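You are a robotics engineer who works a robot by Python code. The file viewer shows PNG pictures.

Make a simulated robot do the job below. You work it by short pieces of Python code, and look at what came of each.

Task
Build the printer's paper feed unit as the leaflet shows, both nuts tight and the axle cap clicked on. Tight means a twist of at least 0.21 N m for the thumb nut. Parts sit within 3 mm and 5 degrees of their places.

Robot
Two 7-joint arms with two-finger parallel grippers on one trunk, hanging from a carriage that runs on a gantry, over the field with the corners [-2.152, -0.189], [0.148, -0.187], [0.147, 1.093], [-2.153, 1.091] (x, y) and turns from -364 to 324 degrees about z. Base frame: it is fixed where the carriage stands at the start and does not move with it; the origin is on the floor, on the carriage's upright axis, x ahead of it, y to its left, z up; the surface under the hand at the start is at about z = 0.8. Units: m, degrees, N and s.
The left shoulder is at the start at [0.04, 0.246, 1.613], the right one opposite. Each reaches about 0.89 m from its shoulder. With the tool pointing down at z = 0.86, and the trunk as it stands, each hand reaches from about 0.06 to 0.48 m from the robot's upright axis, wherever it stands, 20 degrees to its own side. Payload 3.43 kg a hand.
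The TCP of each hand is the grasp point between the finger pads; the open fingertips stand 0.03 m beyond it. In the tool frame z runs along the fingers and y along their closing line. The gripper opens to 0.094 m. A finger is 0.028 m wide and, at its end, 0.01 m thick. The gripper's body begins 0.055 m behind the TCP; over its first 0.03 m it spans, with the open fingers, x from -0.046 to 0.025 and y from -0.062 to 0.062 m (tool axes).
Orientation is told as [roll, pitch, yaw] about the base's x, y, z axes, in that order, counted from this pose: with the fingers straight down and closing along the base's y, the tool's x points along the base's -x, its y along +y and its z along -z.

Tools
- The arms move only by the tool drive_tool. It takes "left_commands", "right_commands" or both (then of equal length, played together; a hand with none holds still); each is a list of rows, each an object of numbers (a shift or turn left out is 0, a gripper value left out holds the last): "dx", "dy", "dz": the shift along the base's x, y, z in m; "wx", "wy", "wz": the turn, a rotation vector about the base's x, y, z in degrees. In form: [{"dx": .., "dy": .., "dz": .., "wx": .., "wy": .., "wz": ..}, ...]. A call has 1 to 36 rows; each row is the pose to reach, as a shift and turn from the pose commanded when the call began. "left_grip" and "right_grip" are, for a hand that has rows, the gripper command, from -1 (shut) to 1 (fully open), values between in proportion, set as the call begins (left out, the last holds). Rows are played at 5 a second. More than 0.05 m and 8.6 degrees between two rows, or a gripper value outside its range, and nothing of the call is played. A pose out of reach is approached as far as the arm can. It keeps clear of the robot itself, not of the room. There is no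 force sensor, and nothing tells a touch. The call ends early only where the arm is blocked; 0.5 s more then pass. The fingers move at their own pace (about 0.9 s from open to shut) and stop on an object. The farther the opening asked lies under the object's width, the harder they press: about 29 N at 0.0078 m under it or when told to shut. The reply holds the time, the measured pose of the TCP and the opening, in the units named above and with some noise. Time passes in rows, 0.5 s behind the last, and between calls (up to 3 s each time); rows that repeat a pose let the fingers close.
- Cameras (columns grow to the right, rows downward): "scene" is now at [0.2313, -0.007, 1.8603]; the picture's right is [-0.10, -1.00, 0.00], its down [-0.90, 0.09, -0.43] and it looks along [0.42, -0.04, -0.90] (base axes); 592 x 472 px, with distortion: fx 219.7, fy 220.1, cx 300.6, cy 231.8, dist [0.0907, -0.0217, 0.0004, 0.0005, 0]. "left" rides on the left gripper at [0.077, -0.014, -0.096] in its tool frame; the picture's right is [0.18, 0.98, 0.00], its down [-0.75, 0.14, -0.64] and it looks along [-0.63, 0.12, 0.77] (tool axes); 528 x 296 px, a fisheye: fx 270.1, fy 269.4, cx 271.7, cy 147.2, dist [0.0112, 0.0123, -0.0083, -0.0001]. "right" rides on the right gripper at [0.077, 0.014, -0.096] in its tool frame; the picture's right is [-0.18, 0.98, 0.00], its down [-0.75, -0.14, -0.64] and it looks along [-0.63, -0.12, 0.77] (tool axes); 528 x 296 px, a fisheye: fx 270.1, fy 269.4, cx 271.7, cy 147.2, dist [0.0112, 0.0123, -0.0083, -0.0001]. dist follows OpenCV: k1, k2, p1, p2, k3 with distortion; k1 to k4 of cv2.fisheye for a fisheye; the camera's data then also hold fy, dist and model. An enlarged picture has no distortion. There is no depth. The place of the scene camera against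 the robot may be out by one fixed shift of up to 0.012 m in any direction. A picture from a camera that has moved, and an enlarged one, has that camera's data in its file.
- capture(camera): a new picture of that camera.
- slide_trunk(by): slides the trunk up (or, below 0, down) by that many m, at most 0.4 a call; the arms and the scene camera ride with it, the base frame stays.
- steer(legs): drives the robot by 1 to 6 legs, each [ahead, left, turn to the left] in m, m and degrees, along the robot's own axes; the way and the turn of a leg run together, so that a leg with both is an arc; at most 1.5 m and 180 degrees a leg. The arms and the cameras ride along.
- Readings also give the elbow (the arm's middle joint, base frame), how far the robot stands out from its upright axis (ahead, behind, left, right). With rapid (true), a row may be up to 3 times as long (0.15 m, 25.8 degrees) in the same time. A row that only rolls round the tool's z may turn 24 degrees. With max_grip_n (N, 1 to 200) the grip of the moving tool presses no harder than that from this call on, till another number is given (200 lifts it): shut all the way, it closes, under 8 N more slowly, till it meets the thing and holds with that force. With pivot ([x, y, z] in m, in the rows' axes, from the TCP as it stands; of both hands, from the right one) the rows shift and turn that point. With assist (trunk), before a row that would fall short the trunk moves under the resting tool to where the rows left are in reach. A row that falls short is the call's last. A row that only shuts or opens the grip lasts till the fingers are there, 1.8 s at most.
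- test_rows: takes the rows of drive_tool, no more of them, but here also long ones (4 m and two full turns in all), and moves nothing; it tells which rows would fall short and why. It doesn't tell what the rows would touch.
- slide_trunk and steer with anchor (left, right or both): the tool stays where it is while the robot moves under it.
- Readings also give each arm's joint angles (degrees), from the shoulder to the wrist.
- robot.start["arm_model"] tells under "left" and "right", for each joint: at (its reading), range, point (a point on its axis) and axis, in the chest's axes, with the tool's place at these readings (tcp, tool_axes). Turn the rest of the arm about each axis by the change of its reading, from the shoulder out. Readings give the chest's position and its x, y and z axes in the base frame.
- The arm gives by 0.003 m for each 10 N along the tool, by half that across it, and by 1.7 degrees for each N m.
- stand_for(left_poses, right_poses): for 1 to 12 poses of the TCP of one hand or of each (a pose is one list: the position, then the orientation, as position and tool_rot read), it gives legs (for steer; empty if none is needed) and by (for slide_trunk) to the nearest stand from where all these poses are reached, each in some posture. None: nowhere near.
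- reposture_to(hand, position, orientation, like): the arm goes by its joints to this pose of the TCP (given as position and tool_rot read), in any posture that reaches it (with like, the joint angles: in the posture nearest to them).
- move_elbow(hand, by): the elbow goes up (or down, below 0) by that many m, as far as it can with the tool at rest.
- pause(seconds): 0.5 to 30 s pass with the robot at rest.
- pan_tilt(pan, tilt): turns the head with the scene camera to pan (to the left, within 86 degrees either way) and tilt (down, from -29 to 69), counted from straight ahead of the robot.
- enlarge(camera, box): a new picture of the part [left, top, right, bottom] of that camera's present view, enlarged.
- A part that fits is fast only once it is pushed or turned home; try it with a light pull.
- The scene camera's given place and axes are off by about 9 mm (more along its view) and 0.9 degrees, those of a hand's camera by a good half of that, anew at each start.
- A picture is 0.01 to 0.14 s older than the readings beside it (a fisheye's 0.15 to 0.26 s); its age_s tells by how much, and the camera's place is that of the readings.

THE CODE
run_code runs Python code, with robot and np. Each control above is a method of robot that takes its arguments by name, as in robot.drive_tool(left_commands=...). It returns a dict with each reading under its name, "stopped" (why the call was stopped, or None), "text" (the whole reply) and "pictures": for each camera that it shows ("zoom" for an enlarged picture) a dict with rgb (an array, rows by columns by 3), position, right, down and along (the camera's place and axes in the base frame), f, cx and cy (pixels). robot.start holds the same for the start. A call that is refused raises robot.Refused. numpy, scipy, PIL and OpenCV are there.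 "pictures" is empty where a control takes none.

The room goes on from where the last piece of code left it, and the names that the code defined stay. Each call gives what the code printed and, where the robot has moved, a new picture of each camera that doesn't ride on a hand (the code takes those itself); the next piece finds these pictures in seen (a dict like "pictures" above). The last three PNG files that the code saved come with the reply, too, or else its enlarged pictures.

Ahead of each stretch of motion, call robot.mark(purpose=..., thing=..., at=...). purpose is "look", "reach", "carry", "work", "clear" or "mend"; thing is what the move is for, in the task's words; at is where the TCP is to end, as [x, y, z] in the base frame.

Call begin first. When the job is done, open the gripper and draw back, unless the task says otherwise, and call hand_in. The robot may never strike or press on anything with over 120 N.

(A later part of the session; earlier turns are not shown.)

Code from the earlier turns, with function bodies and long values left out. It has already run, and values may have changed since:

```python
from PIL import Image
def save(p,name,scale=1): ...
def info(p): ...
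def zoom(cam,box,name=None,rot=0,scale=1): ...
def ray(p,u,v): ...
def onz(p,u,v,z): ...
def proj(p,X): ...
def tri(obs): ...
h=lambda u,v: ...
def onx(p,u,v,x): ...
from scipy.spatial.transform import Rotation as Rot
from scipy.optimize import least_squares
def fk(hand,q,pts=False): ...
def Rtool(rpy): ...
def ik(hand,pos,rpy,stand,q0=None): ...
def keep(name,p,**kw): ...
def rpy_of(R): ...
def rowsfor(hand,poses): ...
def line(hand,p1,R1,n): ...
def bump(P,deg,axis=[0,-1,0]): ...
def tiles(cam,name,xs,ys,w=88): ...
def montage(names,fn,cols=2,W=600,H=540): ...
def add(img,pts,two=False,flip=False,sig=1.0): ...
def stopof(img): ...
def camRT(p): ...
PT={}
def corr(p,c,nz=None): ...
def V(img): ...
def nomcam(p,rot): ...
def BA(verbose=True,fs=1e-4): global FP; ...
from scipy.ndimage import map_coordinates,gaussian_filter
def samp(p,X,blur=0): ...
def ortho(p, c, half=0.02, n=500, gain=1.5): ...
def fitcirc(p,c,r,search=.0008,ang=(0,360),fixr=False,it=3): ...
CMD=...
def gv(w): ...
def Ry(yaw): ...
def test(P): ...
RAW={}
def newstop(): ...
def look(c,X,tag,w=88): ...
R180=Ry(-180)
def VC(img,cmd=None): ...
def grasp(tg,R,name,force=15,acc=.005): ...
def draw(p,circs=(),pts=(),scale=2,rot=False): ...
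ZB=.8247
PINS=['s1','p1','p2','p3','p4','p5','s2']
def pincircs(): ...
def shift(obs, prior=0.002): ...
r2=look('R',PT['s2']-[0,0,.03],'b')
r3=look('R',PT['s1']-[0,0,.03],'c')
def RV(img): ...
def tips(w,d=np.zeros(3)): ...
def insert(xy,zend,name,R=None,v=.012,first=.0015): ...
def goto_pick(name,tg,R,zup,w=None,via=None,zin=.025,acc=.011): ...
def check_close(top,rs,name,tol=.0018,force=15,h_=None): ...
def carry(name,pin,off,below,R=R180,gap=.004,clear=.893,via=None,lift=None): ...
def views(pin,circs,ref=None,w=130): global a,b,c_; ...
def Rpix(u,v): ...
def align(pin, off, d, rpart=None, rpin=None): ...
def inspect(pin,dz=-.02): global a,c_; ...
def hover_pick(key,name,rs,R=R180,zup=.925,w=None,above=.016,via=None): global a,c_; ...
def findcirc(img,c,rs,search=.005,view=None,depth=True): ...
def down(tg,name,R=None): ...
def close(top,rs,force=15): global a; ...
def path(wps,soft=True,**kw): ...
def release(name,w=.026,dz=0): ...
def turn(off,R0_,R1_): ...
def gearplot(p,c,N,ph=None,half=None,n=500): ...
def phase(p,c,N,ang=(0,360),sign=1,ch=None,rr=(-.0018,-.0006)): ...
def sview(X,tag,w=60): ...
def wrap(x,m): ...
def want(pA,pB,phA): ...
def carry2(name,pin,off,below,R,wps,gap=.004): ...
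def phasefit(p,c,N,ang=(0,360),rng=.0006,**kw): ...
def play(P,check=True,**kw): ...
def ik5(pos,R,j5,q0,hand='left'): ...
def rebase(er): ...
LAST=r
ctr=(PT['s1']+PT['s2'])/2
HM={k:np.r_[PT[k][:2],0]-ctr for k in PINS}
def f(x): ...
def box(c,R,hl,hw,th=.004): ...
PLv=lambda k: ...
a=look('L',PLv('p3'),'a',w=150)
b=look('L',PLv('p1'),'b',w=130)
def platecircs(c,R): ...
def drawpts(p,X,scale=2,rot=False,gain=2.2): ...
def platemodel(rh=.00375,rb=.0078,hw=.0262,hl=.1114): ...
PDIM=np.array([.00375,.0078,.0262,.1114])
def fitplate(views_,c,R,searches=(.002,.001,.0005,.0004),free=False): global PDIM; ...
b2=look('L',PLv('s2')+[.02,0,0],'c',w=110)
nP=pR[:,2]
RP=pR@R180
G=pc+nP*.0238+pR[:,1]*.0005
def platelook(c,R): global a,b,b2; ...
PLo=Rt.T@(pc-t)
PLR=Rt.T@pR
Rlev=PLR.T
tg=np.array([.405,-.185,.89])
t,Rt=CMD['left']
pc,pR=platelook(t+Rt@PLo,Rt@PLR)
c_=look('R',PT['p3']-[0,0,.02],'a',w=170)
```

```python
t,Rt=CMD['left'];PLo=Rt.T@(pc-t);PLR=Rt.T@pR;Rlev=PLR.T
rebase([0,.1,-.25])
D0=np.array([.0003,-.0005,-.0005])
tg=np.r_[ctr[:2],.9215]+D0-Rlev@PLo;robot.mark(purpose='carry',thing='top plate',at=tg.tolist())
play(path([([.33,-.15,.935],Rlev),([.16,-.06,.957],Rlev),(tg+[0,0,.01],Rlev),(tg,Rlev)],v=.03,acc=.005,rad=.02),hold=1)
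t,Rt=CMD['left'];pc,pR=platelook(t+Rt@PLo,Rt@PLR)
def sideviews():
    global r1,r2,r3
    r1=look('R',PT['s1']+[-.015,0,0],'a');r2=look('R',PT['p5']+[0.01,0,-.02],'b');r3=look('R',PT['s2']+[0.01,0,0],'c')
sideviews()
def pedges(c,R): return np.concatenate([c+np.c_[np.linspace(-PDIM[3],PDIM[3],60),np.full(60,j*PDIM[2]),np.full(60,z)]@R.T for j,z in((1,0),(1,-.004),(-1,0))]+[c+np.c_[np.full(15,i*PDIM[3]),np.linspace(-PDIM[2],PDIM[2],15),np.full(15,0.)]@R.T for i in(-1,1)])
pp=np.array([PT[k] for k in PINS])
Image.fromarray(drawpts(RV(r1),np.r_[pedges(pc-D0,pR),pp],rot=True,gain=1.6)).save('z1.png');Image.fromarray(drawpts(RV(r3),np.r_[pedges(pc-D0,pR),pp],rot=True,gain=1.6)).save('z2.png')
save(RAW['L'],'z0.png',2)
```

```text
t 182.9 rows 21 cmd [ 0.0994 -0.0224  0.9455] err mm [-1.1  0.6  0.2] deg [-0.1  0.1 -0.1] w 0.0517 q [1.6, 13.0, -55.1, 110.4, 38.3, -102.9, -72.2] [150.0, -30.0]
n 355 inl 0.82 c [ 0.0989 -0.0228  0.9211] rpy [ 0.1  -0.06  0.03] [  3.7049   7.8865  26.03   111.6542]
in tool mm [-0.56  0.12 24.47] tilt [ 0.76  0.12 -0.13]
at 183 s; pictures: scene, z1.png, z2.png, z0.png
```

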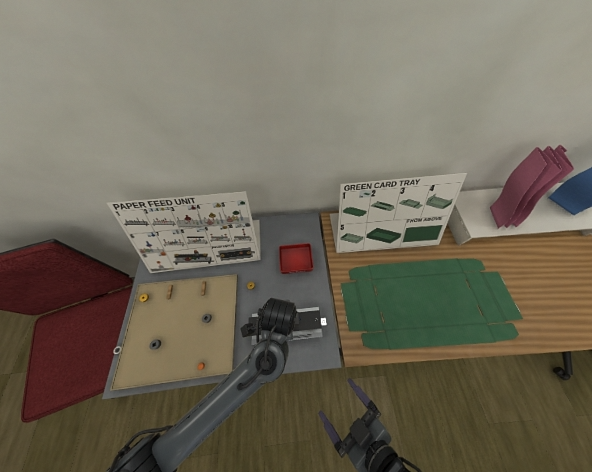

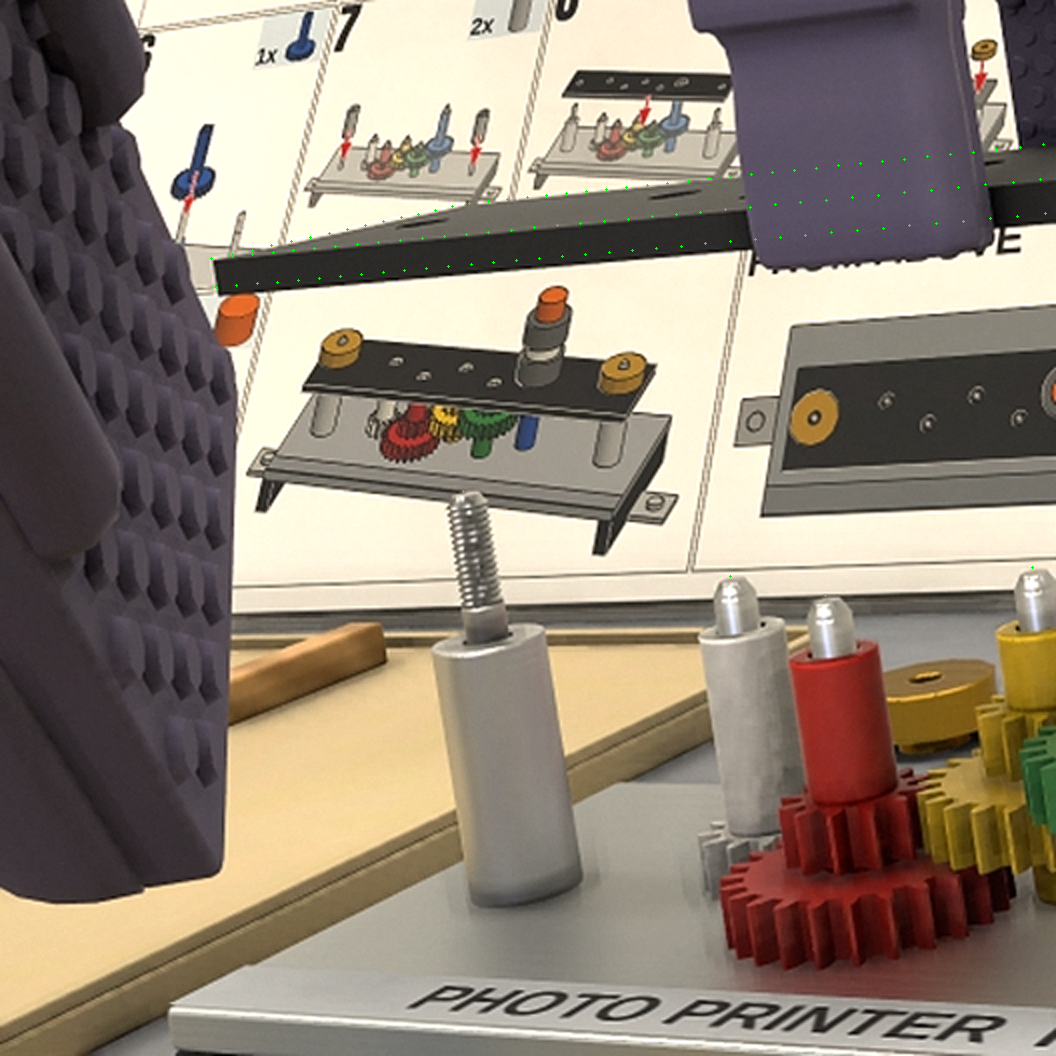

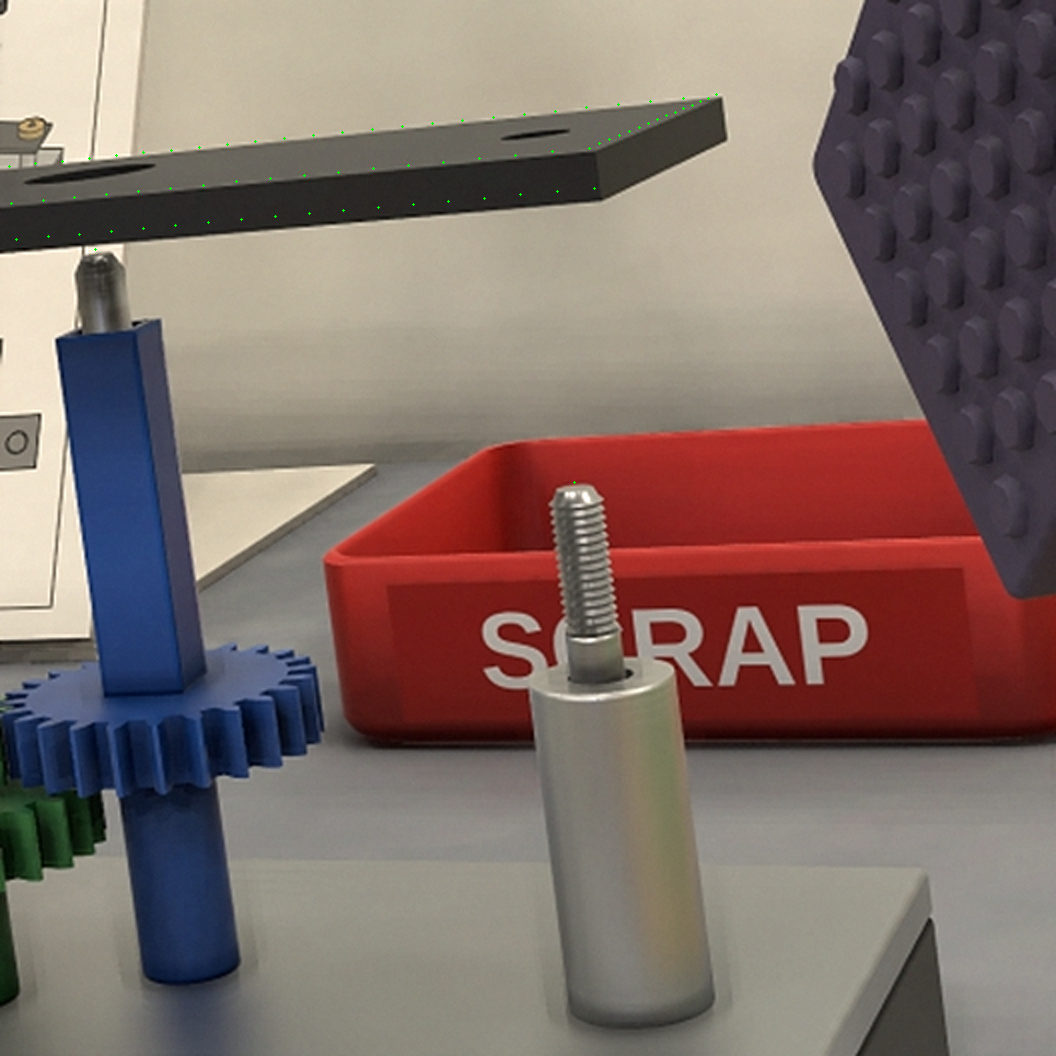

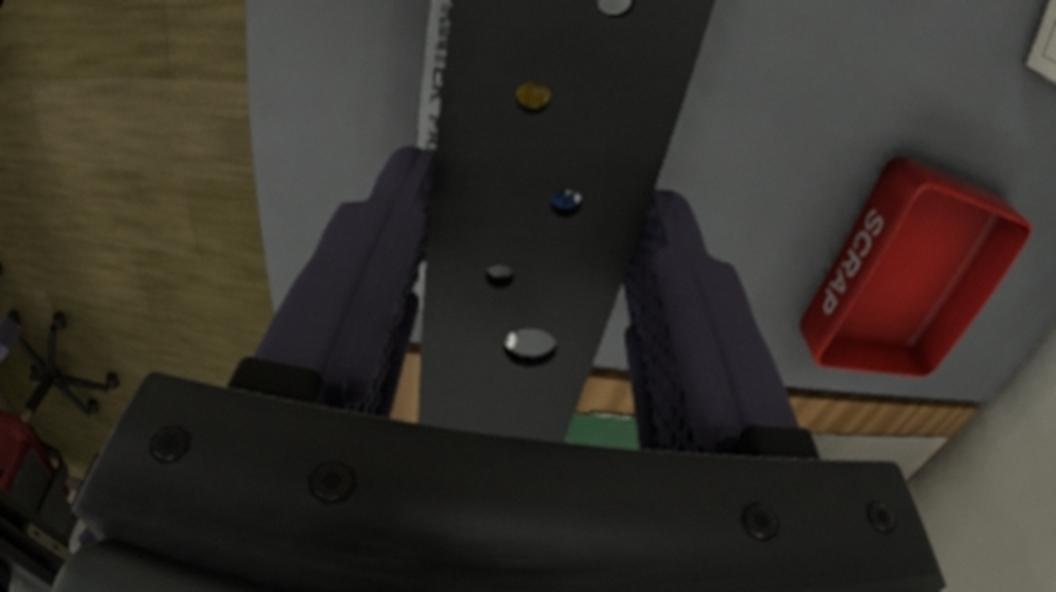

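```python
e1=look('L',[.14,.02,ZB],'e',w=100);n,sv=sview([.01,-.022,.88],'s',60)
edge=np.linspace(PT['fA'],PT['fD'],120)
Image.fromarray(drawpts(VC(e1),edge+D0,gain=1.5)).save('z0.png');Image.fromarray(drawpts(sv,np.r_[pedges(pc-D0,pR),[PT['fC'],PT['fD'],PT['tabB'],pc-D0+pR@HM['s2']]],gain=1.2)).save('z1.png');Image.fromarray(drawpts(RV(r2),np.r_[[pc-D0+pR@HM[k] for k in PINS],pp],rot=True,gain=1.8)).save('z2.png')
```

```text
at 183 s; pictures: z0.png, z1.png, z2.png
```

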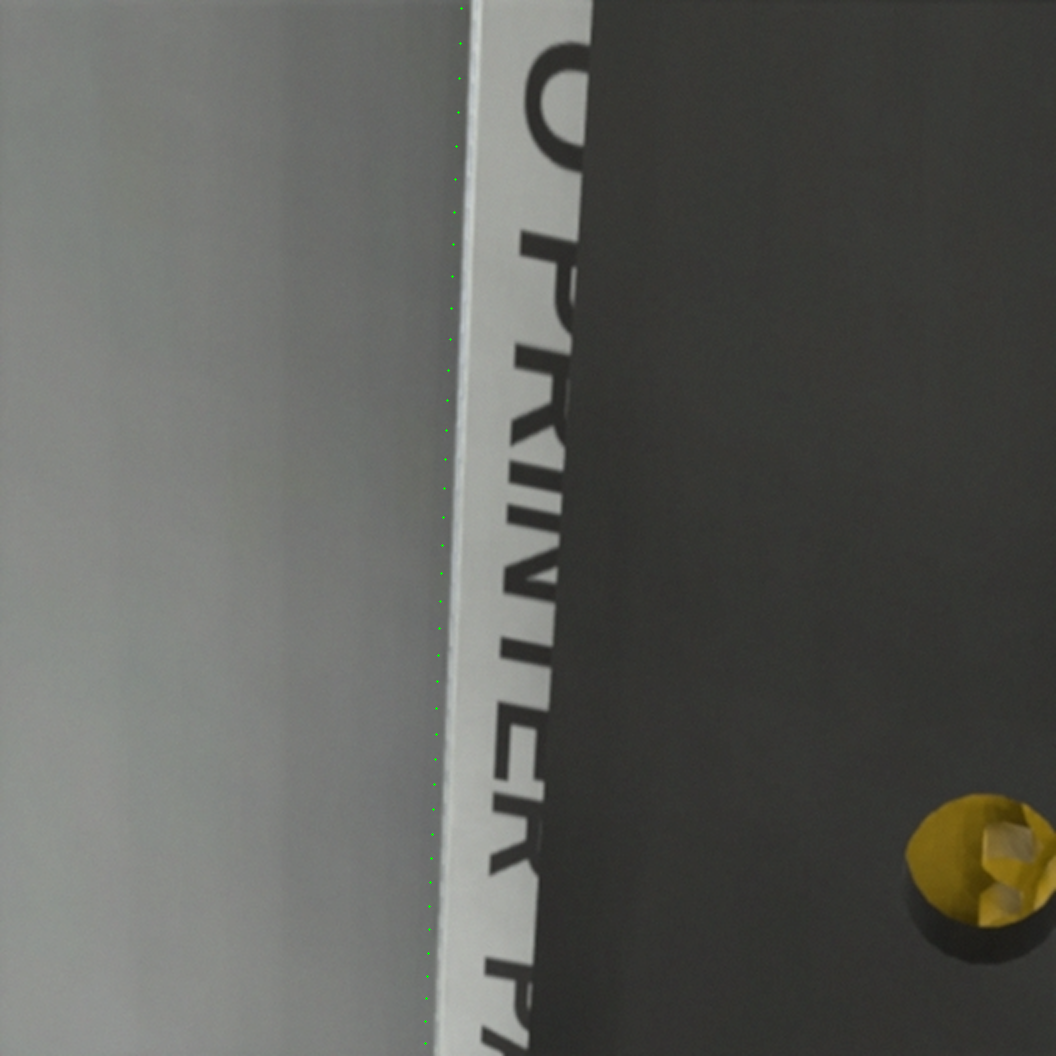

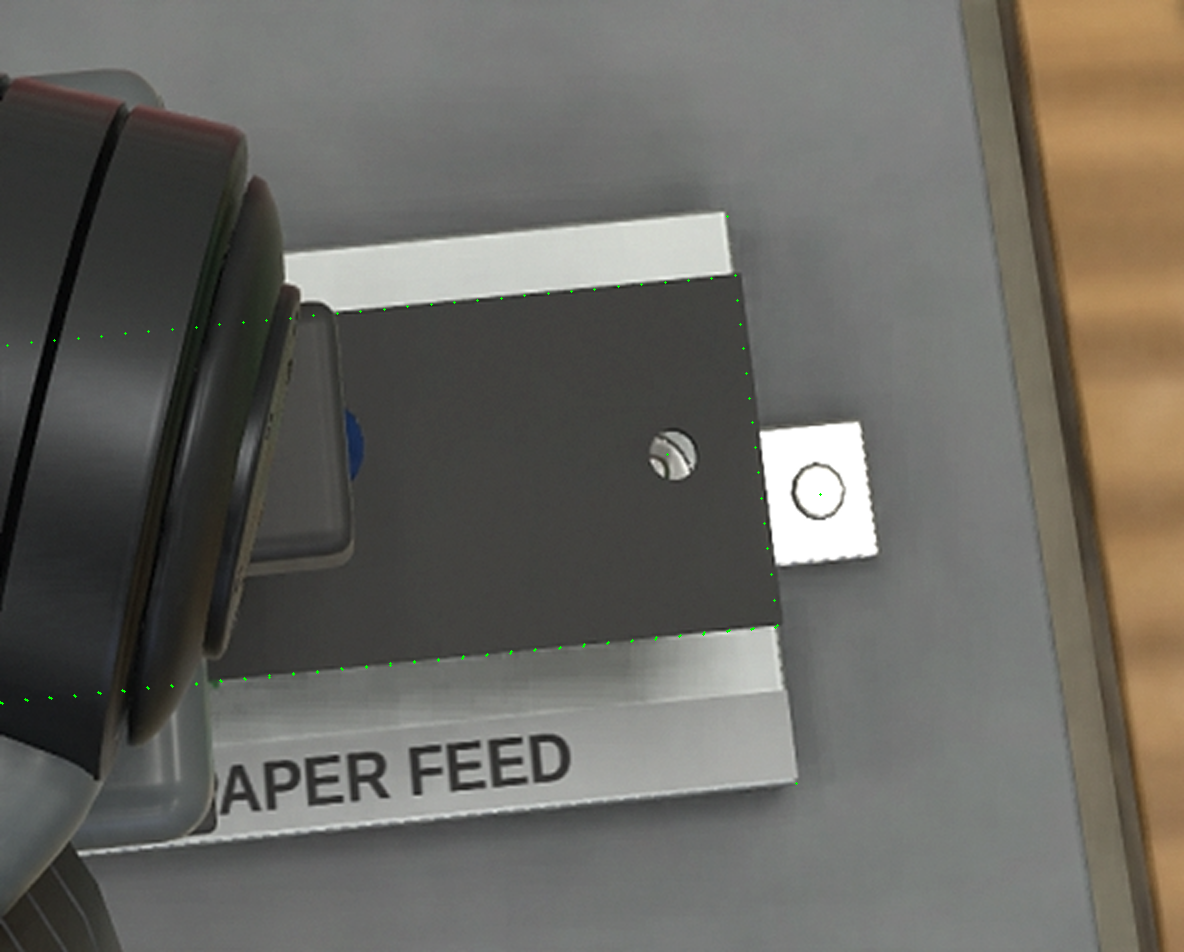

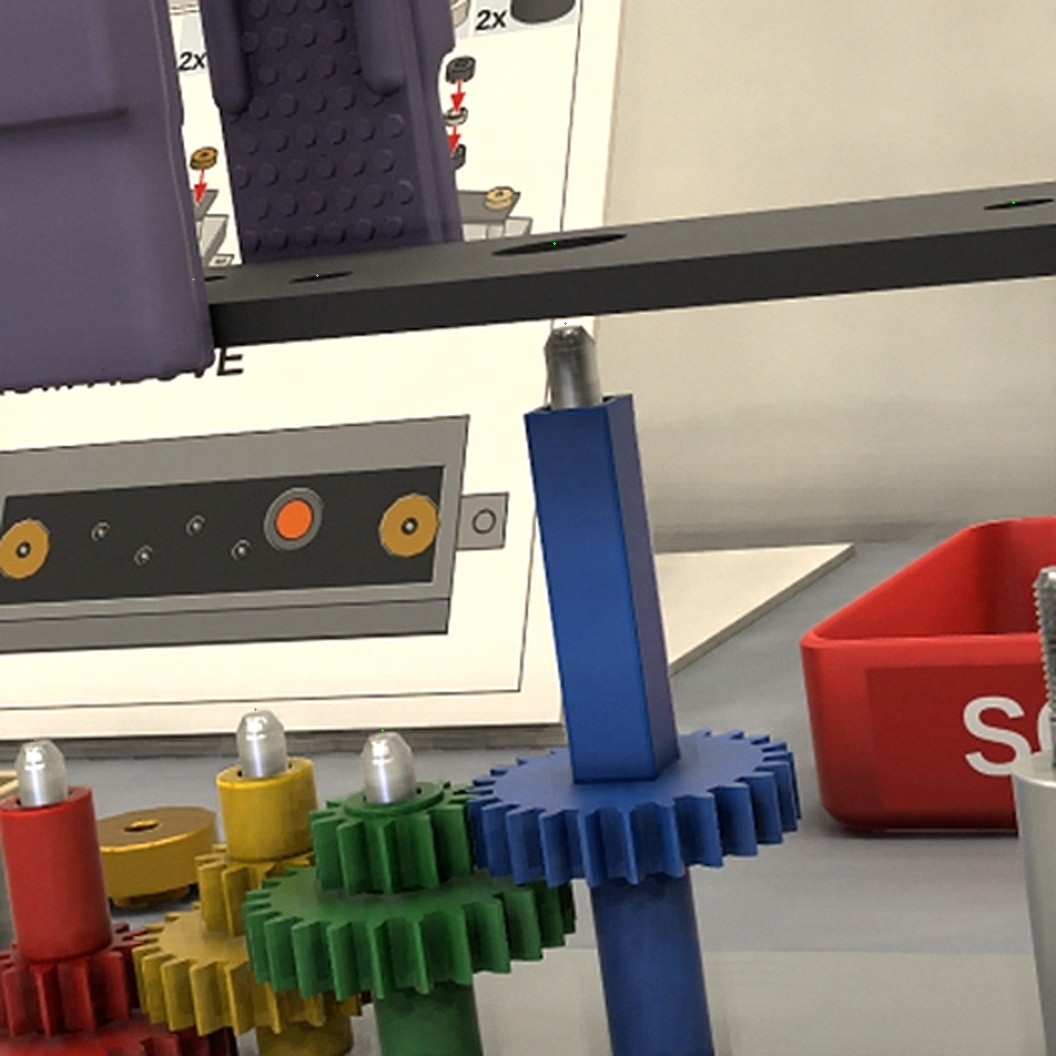

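```python
t,Rt=CMD['left'];xy=t[:2]+[.0005,-.00055]
robot.mark(purpose='carry',thing='top plate',at=[*map(float,xy),float(t[2]-.017)])
play([(np.r_[xy,t[2]-z],Rt) for z in (.002,.005,.008,.0105,.0125,.0142,.0157,.0167,.017)],hold=1)
t,Rt=CMD['left'];pc,pR=platelook(t+Rt@PLo,Rt@PLR);sideviews();n,sv=sview([.01,-.022,.88],'s',60);e1=look('L',[.14,.02,ZB],'e',w=100)
D0=D0+[.0005,-.00055,0]
montage([drawpts(RV(r2),np.r_[[pc-D0+pR@HM[k] for k in PINS],pp],rot=True,gain=1.8,scale=1),drawpts(VC(e1),edge+D0,gain=1.5,scale=1)],'z1.png')
Image.fromarray(drawpts(sv,np.r_[pedges(pc-D0,pR),[PT['fC'],PT['fD'],PT['tabB'],PT['s2'],pc-D0+pR@HM['s2']]],gain=1.2)).save('z2.png')
```

```text
t 185.0 rows 10 cmd [ 0.0999 -0.023   0.9285] err mm [-0.8  2.1  1.1] deg [-0.1  0.1 -0.1] w 0.0517 q [-0.2, 11.8, -53.5, 108.0, 38.2, -100.0, -74.0] [160.0, -40.0]
n 347 inl 0.75 c [ 0.0995 -0.0234  0.9042] rpy [ 0.2  -0.09  0.07] [  3.7049   7.8865  26.03   111.6542]
in tool mm [-0.54  0.12 24.36] tilt [ 0.86  0.09 -0.1 ]
at 185 s; pictures: scene, z0.png, z1.png, z2.png
```

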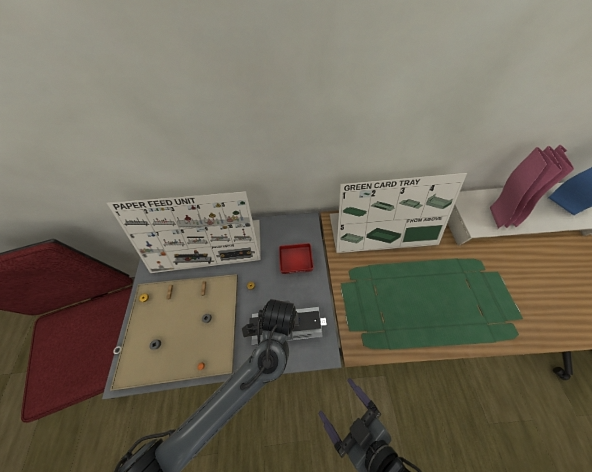

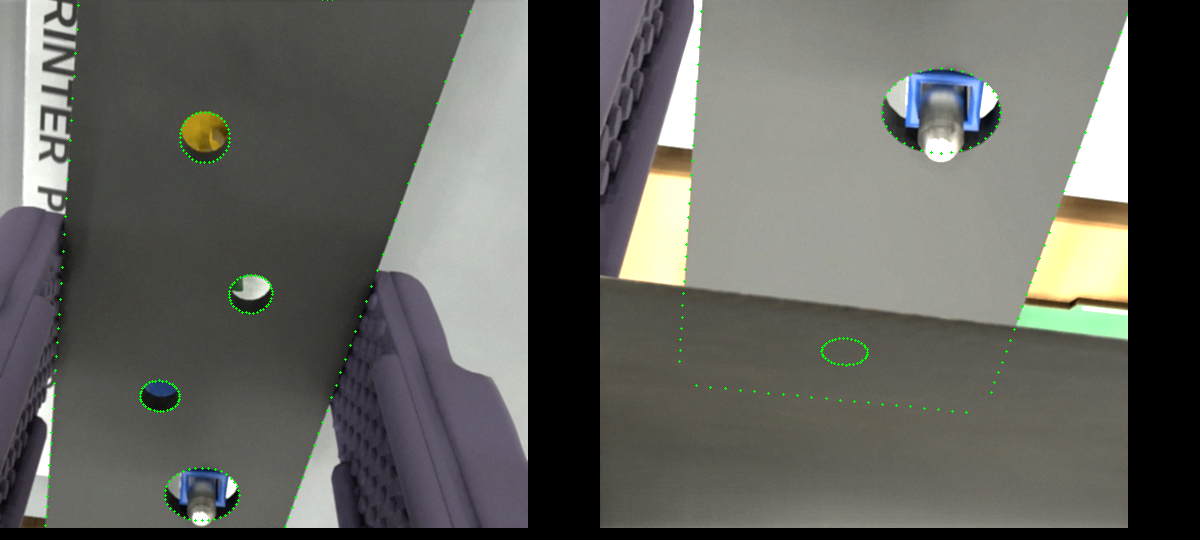

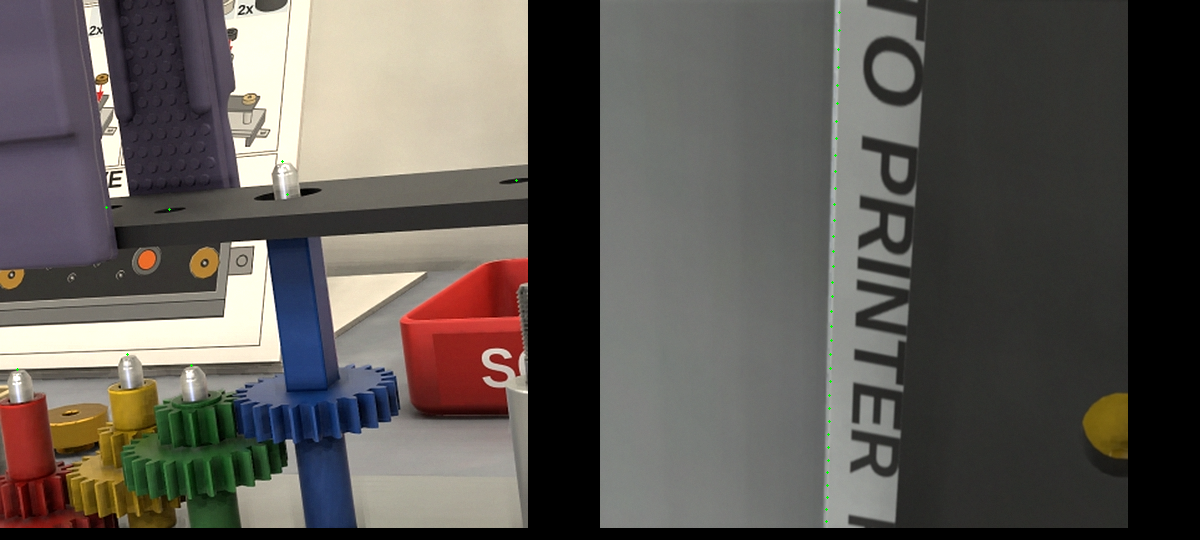

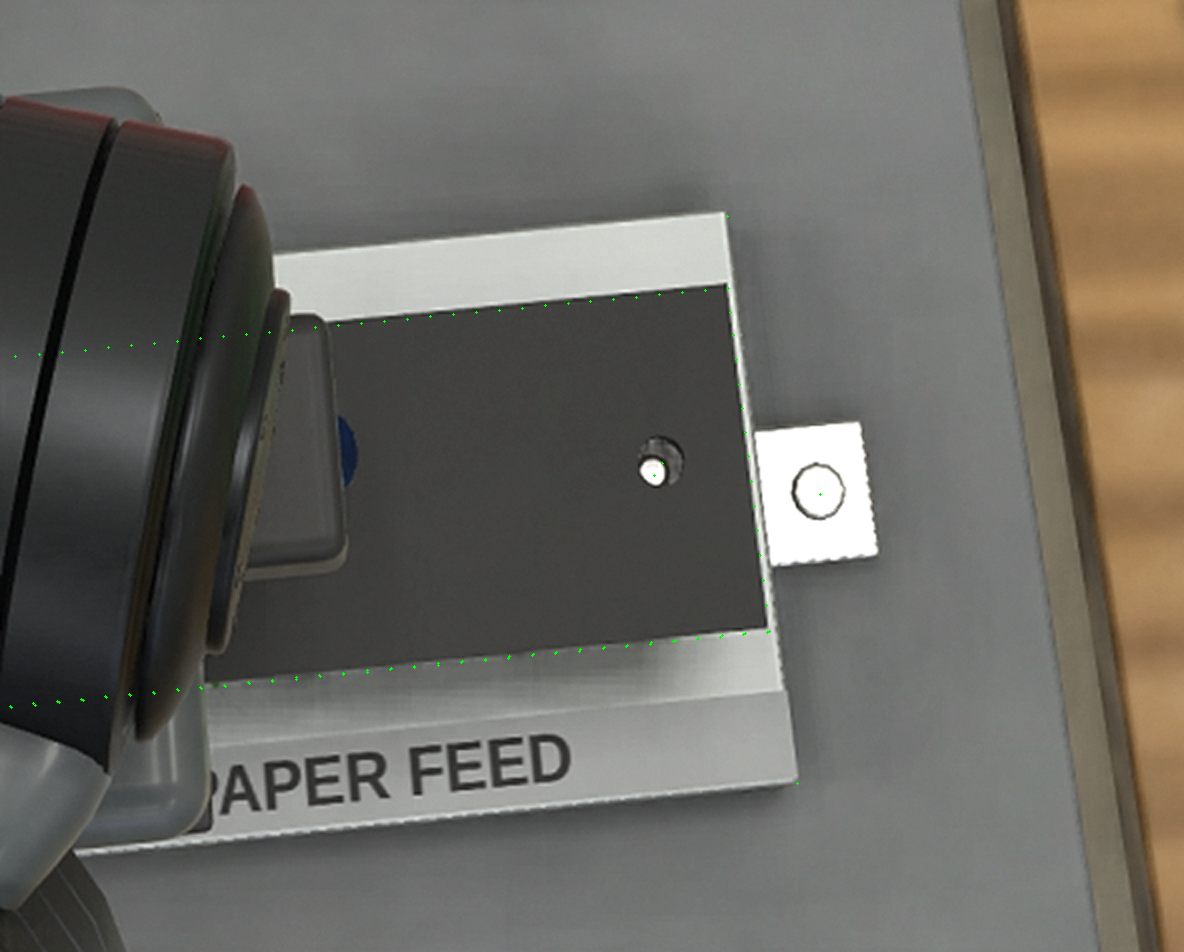

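```python
t,Rt=CMD['left'];robot.mark(purpose='carry',thing='top plate',at=[*map(float,t[:2]),.8905])
zs=[.003,.007,.011,.0145,.0175,.0205,.024,.0275,.0305,.033,.035,.0368,.038]
play([(t-[0,0,z],Rt) for z in zs],hold=1)
t,Rt=CMD['left'];pc,pR=platelook(t+Rt@PLo,Rt@PLR)
c_=look('R',PT['p3']-[0,0,.01],'a',w=170);Image.fromarray(draw(RV(c_),rot=True)).save('z1.png')
```

```text
t 187.9 rows 14 cmd [ 0.0999 -0.023   0.8905] err mm [0.2 1.4 0.8] deg [-0.1  0.1 -0.1] w 0.0517 q [-3.9, 8.4, -49.4, 101.8, 36.9, -93.0, -77.3] [180.0, -280.0]
n 296 inl 0.72 c [ 0.0993 -0.0234  0.866 ] rpy [ 0.34  0.03 -0.  ] [  3.7049   7.8865  26.03   111.6542]
in tool mm [-0.65  0.15 24.52] tilt [ 1.    0.21 -0.17]
at 188 s; pictures: scene, z0.png, z1.png
```

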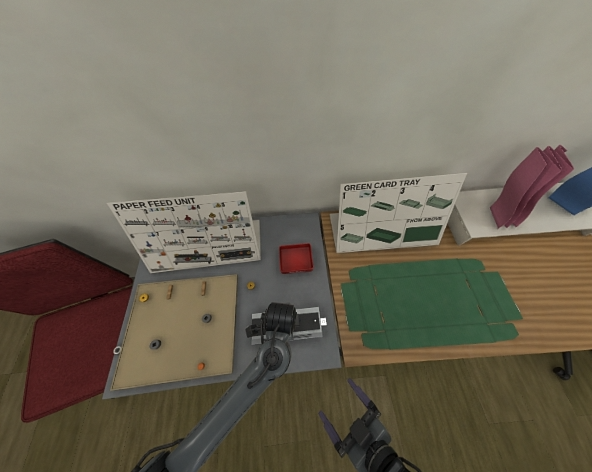

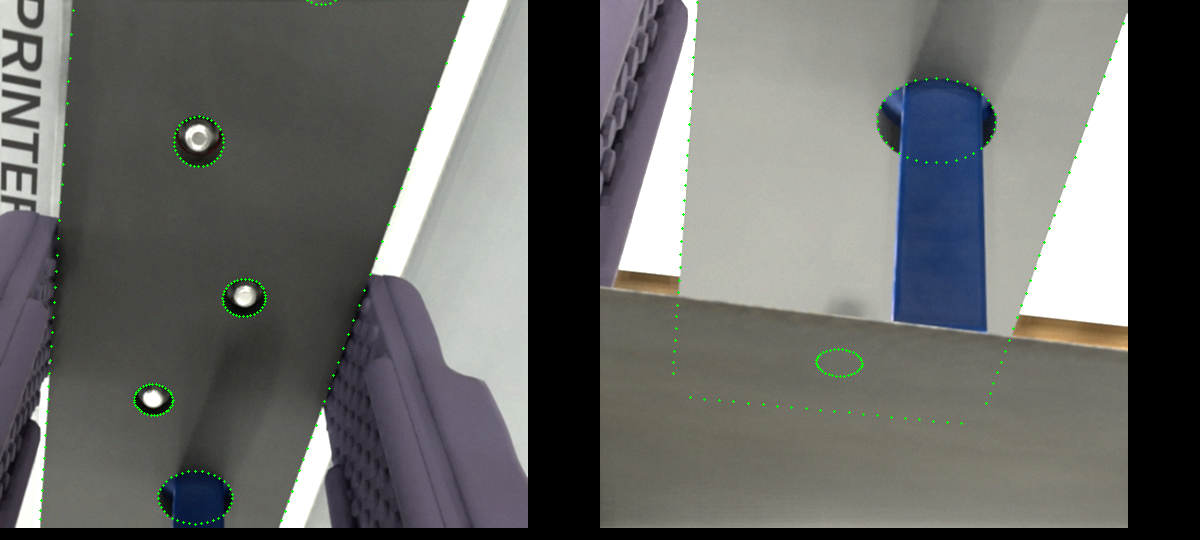

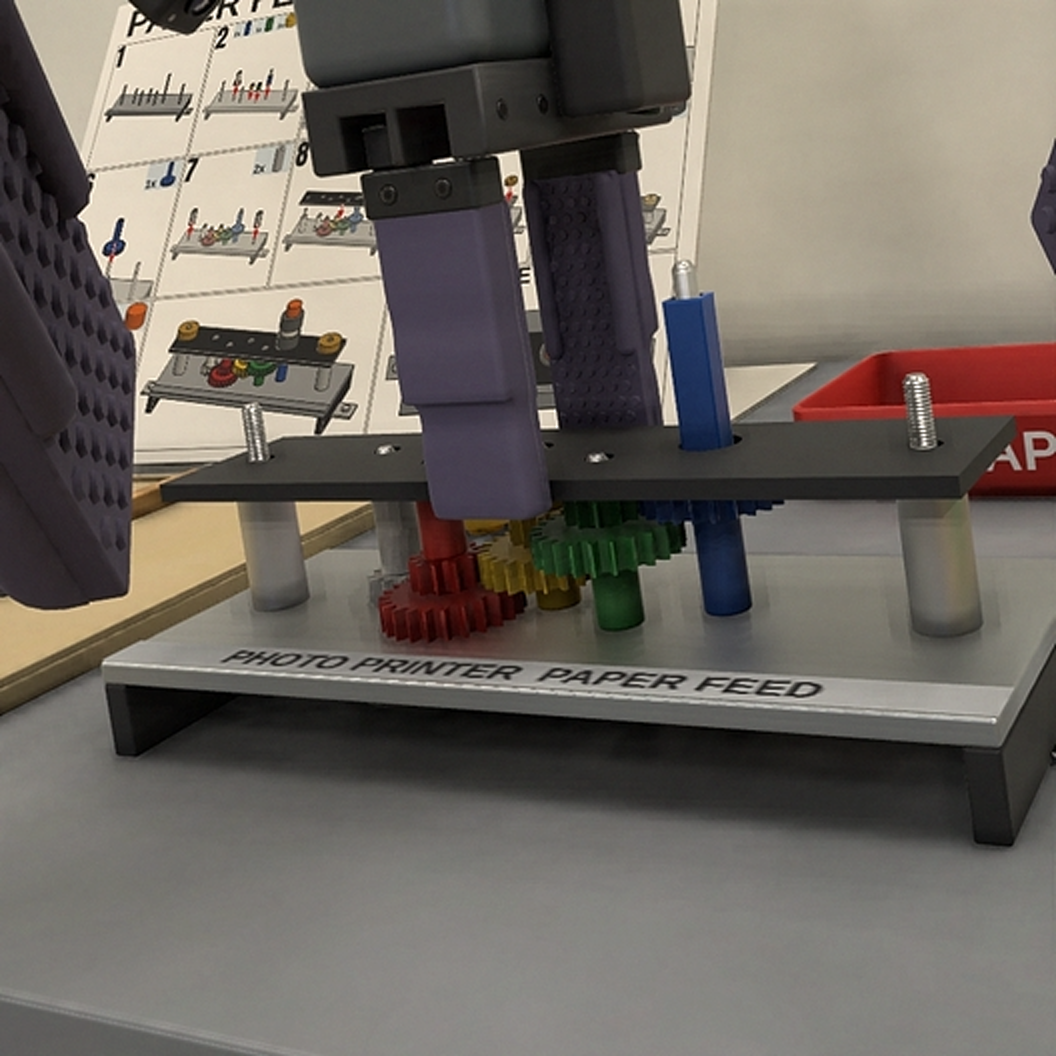

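```python
def rowsfor(hand,poses):
    p0,Rc=CMD[hand];out=[];prev=np.zeros(3)
    for p,R in poses:
        d=np.array(p)-p0;w=np.degrees(Rot.from_matrix(R@Rc.T).as_rotvec());n=np.linalg.norm(w)
        if n>1e-6: w=min([w*(n+k*360)/n for k in(-1,0,1)],key=lambda v:np.linalg.norm(v-prev))
        prev=w;out.append(dict(dx=float(d[0]),dy=float(d[1]),dz=float(d[2]),wx=float(w[0]),wy=float(w[1]),wz=float(w[2])))
    return out
def polyphase(p,c,N=12,r=.0132):
    th=np.radians(np.arange(0,360,1.5));s_=np.linspace(-.001,.001,41);U=np.c_[np.cos(th),np.sin(th),0*th];I=samp(p,c+U[:,None]*(r+s_)[None,:,None],.6)
    Gd=gaussian_filter(np.nan_to_num(np.linalg.norm(np.gradient(I,axis=1),axis=-1)),(0,1.2));E=(U*(r+s_[Gd.argmax(1)])[:,None])[:,:2];best=None
    for ph in np.arange(0,360/N,5):
        def f(x):
            e=E-x[:2];an=np.degrees(np.arctan2(e[:,1],e[:,0]));return (np.linalg.norm(e,axis=1)*np.cos(np.radians(wrap(an-x[3],360/N)))-x[2])*1e4
        s=least_squares(f,[0,0,r,ph],loss='cauchy',f_scale=.6,x_scale=[1e-4,1e-4,1e-4,1])
        if best is None or s.cost<best.cost: best=s
    x=best.x;print('  poly c',c[:2]+x[:2],'flats',round(x[2]*2000,2),'normal at',round(x[3]%(360/N),1),'inl',np.mean(np.abs(best.fun)<1).round(2));return np.r_[c[:2]+x[:2],c[2]],x[3]%(360/N)
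for im in ['L2d','S0b']: cc=findcirc(None,PT['nut1'],[.0132],.002,view=V(im));_,ph1=polyphase(V(im),cc)
montage([ortho(V('L2d'),PT['nut1'],.016),ortho(V('R0a'),PT['nut2'],.016)],'z1.png')
cc=findcirc(None,PT['nut2'],[.0132],.002,view=V('R0a'));polyphase(V('R0a'),cc)
t=CMD['left'][0];yaw=wrap(ph1,30);X=PT['nut1']
P=path([([t[0],t[1],.912],Rlev),([.16,-.10,.912],Ry(-120)),([.22,-.165,.89],Ry(-50)),([X[0],X[1],.875],Ry(yaw)),([X[0],X[1],.858],Ry(yaw))],wmax=8,acc=.011,rad=.015);print(len(P),test(P))
```

```text
circ [ 0.2275 -0.1728  0.8118] D 27.06 q 0.57
  by size [ 0.2333 -0.1707  0.8222]
  poly c [ 0.2274 -0.1728] flats 26.83 normal at 25.4 inl 0.81
  circ [ 0.2274 -0.1727  0.8118] D 26.44 q 0.39
  by size [ 0.2274 -0.1724  0.8132]
  poly c [ 0.2274 -0.1727] flats 26.2 normal at 25.1 inl 0.7
  circ [ 0.605  -0.1677  0.8198] D 26.43 q 0.42
  by size [ 0.6048 -0.1679  0.8202]
  poly c [ 0.6049 -0.1678] flats 26.2 normal at 9.4 inl 0.57
28 every row is in reach
at 188 s; pictures: scene, z1.png
```

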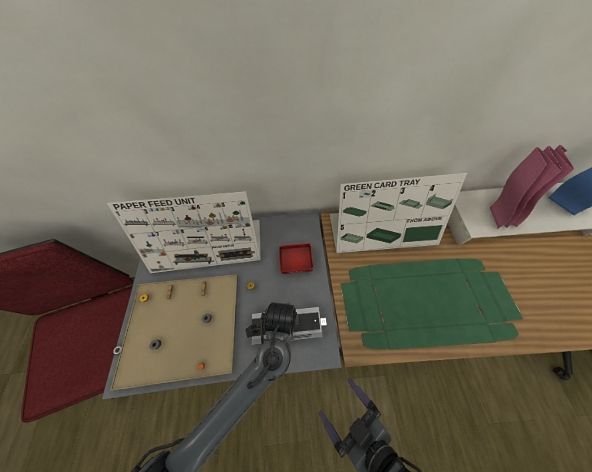

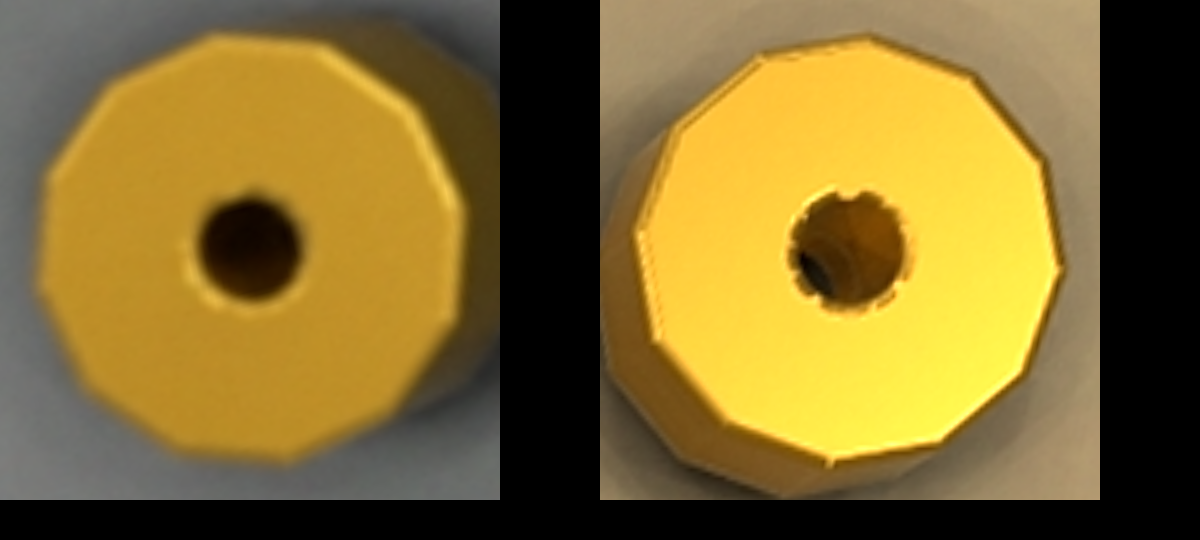

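```python
release('top plate',w=.064)
yaw=-4.8;Rp=Ry(yaw)
P=path([([t[0],t[1],.918],Rlev),([.125,-.06,.918],Ry(-165)),([.18,-.12,.912],Ry(-110)),([.22,-.165,.89],Ry(-50)),([X[0],X[1],.875],Rp),([X[0],X[1],.858],Rp)],wmax=8,acc=.011,rad=.015)
robot.mark(purpose='reach',thing='thumb nut',at=[X[0],X[1],.858]);play(P,hold=1)
s=newstop();a=look('L',X,'a');c=findcirc(a,X,[.0132,.0034],.004);c,ph=polyphase(VC(a),c)
c_=look('R',PT['p3']-[0,0,.0],'a',w=170);n,sv=sview([.1,-.022,.86],'s',85)
montage([draw(VC(a),[(c,.0134)],scale=1),draw(RV(c_),rot=True,scale=1),draw(sv,scale=1)],'z0.png')
```

```text
t 195.3 rows 29 cmd [ 0.2273 -0.173   0.858 ] err mm [0.6 0.8 1.1] deg [ 0.2  0.2 -0.3] w 0.0637 q [10.4, -9.8, -12.1, 73.8, 62.1, -82.9, 36.5] [360.0, 0.0]
  circ [ 0.2278 -0.1747  0.8118] D 26.38 q 0.36
  circ [ 0.2279 -0.1746  0.8118] D 7.29 q 0.51
  by size [ 0.2262 -0.1747  0.8149]
  poly c [ 0.2283 -0.1747] flats 25.47 normal at 25.7 inl 0.91
at 195 s; pictures: scene, z0.png
```

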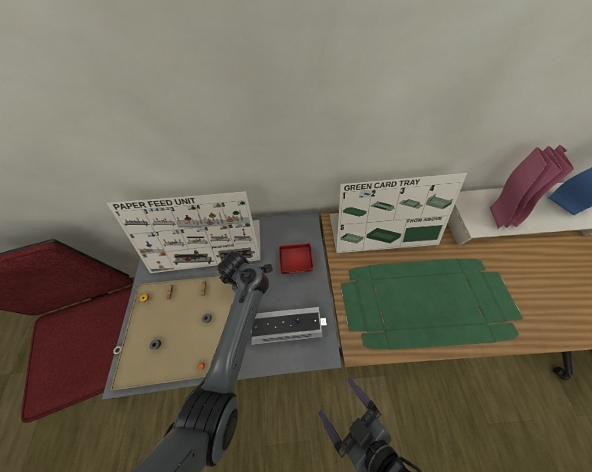

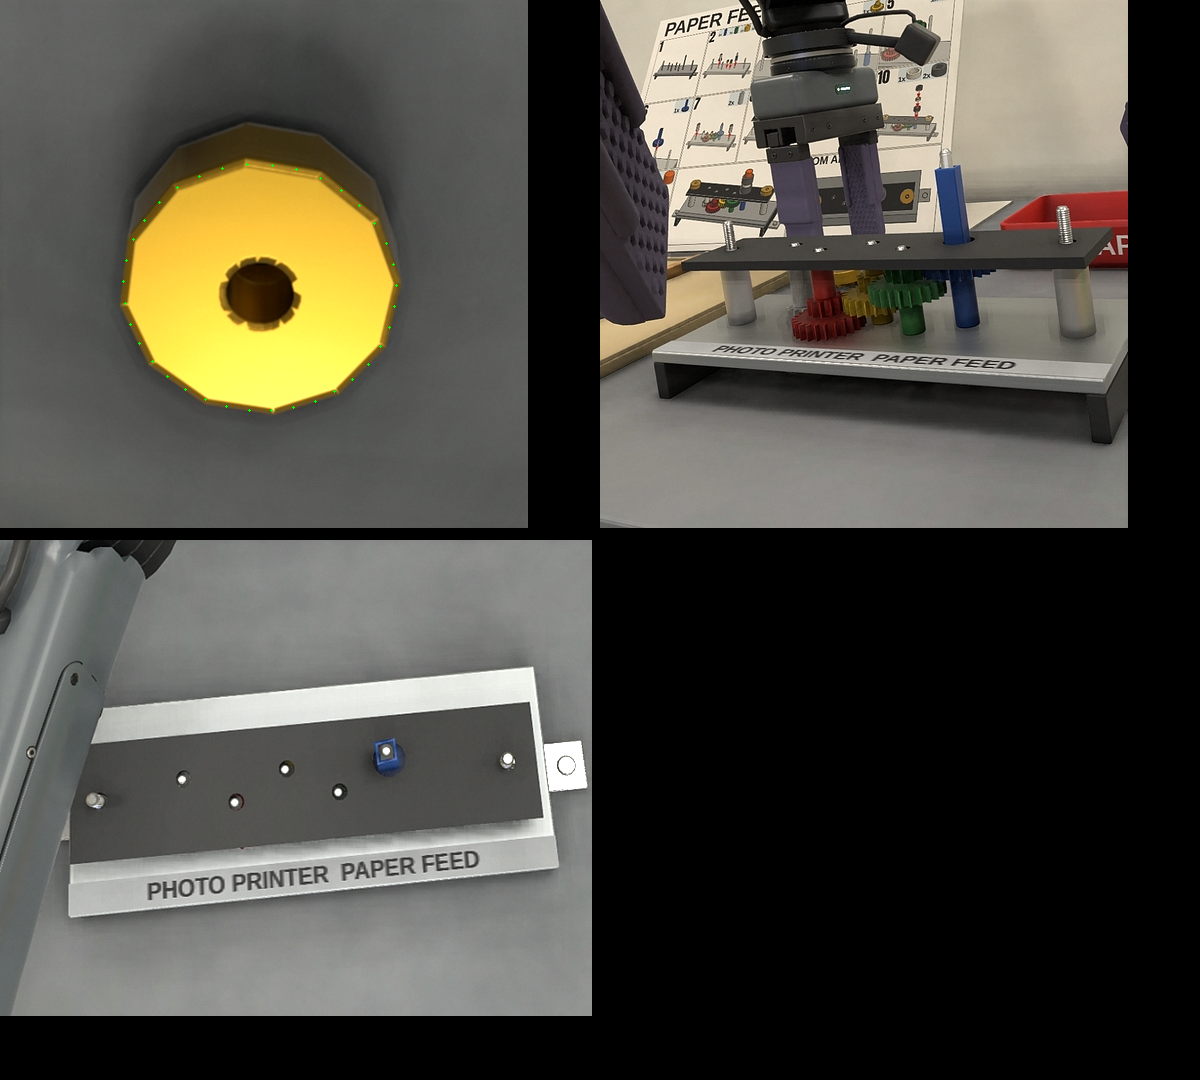

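```python
tg=np.array([.2279,-.1746,.8328]);robot.mark(purpose='reach',thing='thumb nut',at=tg.tolist())
play(path([([tg[0],tg[1],.85],Rp),(tg,Rp)],v=.015,acc=.004,rad=.006),grip=gv(.04))
play([CMD['left']],grip=-1,force=29)
def nutinhand(top):
    global a
    s=newstop();t=CMD['left'][0];a=look('L',[*t[:2],top],'a');c=findcirc(a,[*t[:2],top],[.0036],.003);c2,ph=polyphase(VC(a),c,r=.013);print('held',((c-t)*1000).round(2),((c2-t)*1000).round(2));Image.fromarray(draw(VC(a),[(c,.0036),(c2,.0134)],scale=1)).save('z0.png');return c2-t
off=nutinhand(.8113)
X=PT['s1'];tg=np.r_[X[:2]-off[:2],.8826+.013-off[2]+.004];t=CMD['left'][0]
P=path([([t[0],t[1],.89],Rp),([.205,-.07,.93],Rp),(tg+[0,0,.009],Rp),(tg,Rp)],acc=.008,rad=.02);print(test(P))
q=np.array(LAST['left_joint angles'])
for j5 in [62,40,20,0,-20]:
    q,el,e=ik5(tg,Rp,j5,q);print(j5,q.round(0),el,round(e,2))
```

```text
t 197.5 rows 7 cmd [ 0.2279 -0.1746  0.8328] err mm [-0.1  0.1  1.4] deg [ 0.4 -0.   0.2] w 0.0398 q [8.1, -8.0, -11.0, 72.8, 40.6, -80.4, 56.8] [360.0, -20.0]
t 198.2 rows 1 cmd [ 0.2279 -0.1746  0.8328] err mm [-0.1  0.   1.3] deg [ 0.4 -0.   0.2] w 0.026 q [8.1, -8.0, -11.0, 72.8, 40.6, -80.4, 56.8] [360.0, -20.0]
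  circ [ 0.2292 -0.1748  0.8113] D 7.51 q 0.54
  by size [ 0.2262 -0.1749  0.8158]
  poly c [ 0.2288 -0.1746] flats 25.64 normal at 26.2 inl 0.75
held [  1.26  -0.17 -21.5 ] [  0.89  -0.   -21.5 ]
every row is in reach
62 [  -4.   18.  -47.  111.   62. -100.   72.] [0.3888 0.2434 1.1039] 0.0
40 [-11.  15. -37. 113.  40. -98.  84.] [0.3723 0.2774 1.1023] 0.0
20 [-15.  11. -29. 115.  20. -97.  96.] [0.3553 0.299  1.1025] 0.0
0 [-17.   7. -22. 115.   0. -96. 108.] [0.3351 0.3123 1.1027] 0.0
-20 [-18.   3. -15. 115. -20. -97. 120.] [0.3115 0.3173 1.1025] 0.0
at 198 s; pictures: scene, z0.png
```

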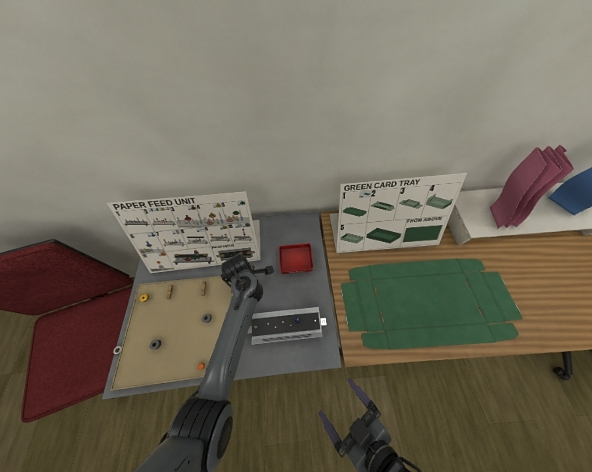

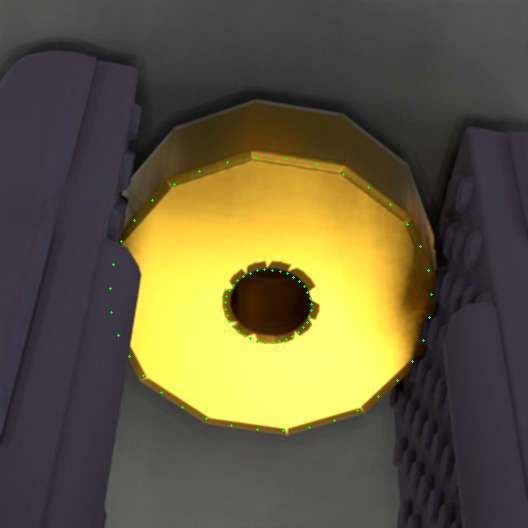

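```python
D0=np.array([.0003,-.001,-.001]);tg=tg+D0
P=path([([t[0],t[1],.89],Rp),([.205,-.07,.93],Rp),(tg+[0,0,.009],Rp),(tg,Rp)],acc=.008,rad=.02)
robot.mark(purpose='carry',thing='thumb nut',at=tg.tolist());play(P,hold=2)
views('s1',[(off,.0134),(off-[0,0,.009],.0134),(off-[0,0,.013],.0065)],ref=PT['p1']+[0.01,0,0],w=130)
```

```text
t 201.1 rows 14 cmd [ 0.1957 -0.0231  0.9201] err mm [-1.3  2.6  0.7] deg [ 0.4 -0.   0.2] w 0.026 q [-6.7, 17.0, -43.1, 112.3, 52.8, -99.8, 77.6] [310.0, -110.0]
at 201 s; pictures: scene, z0.png, z1.png, z2.png
```

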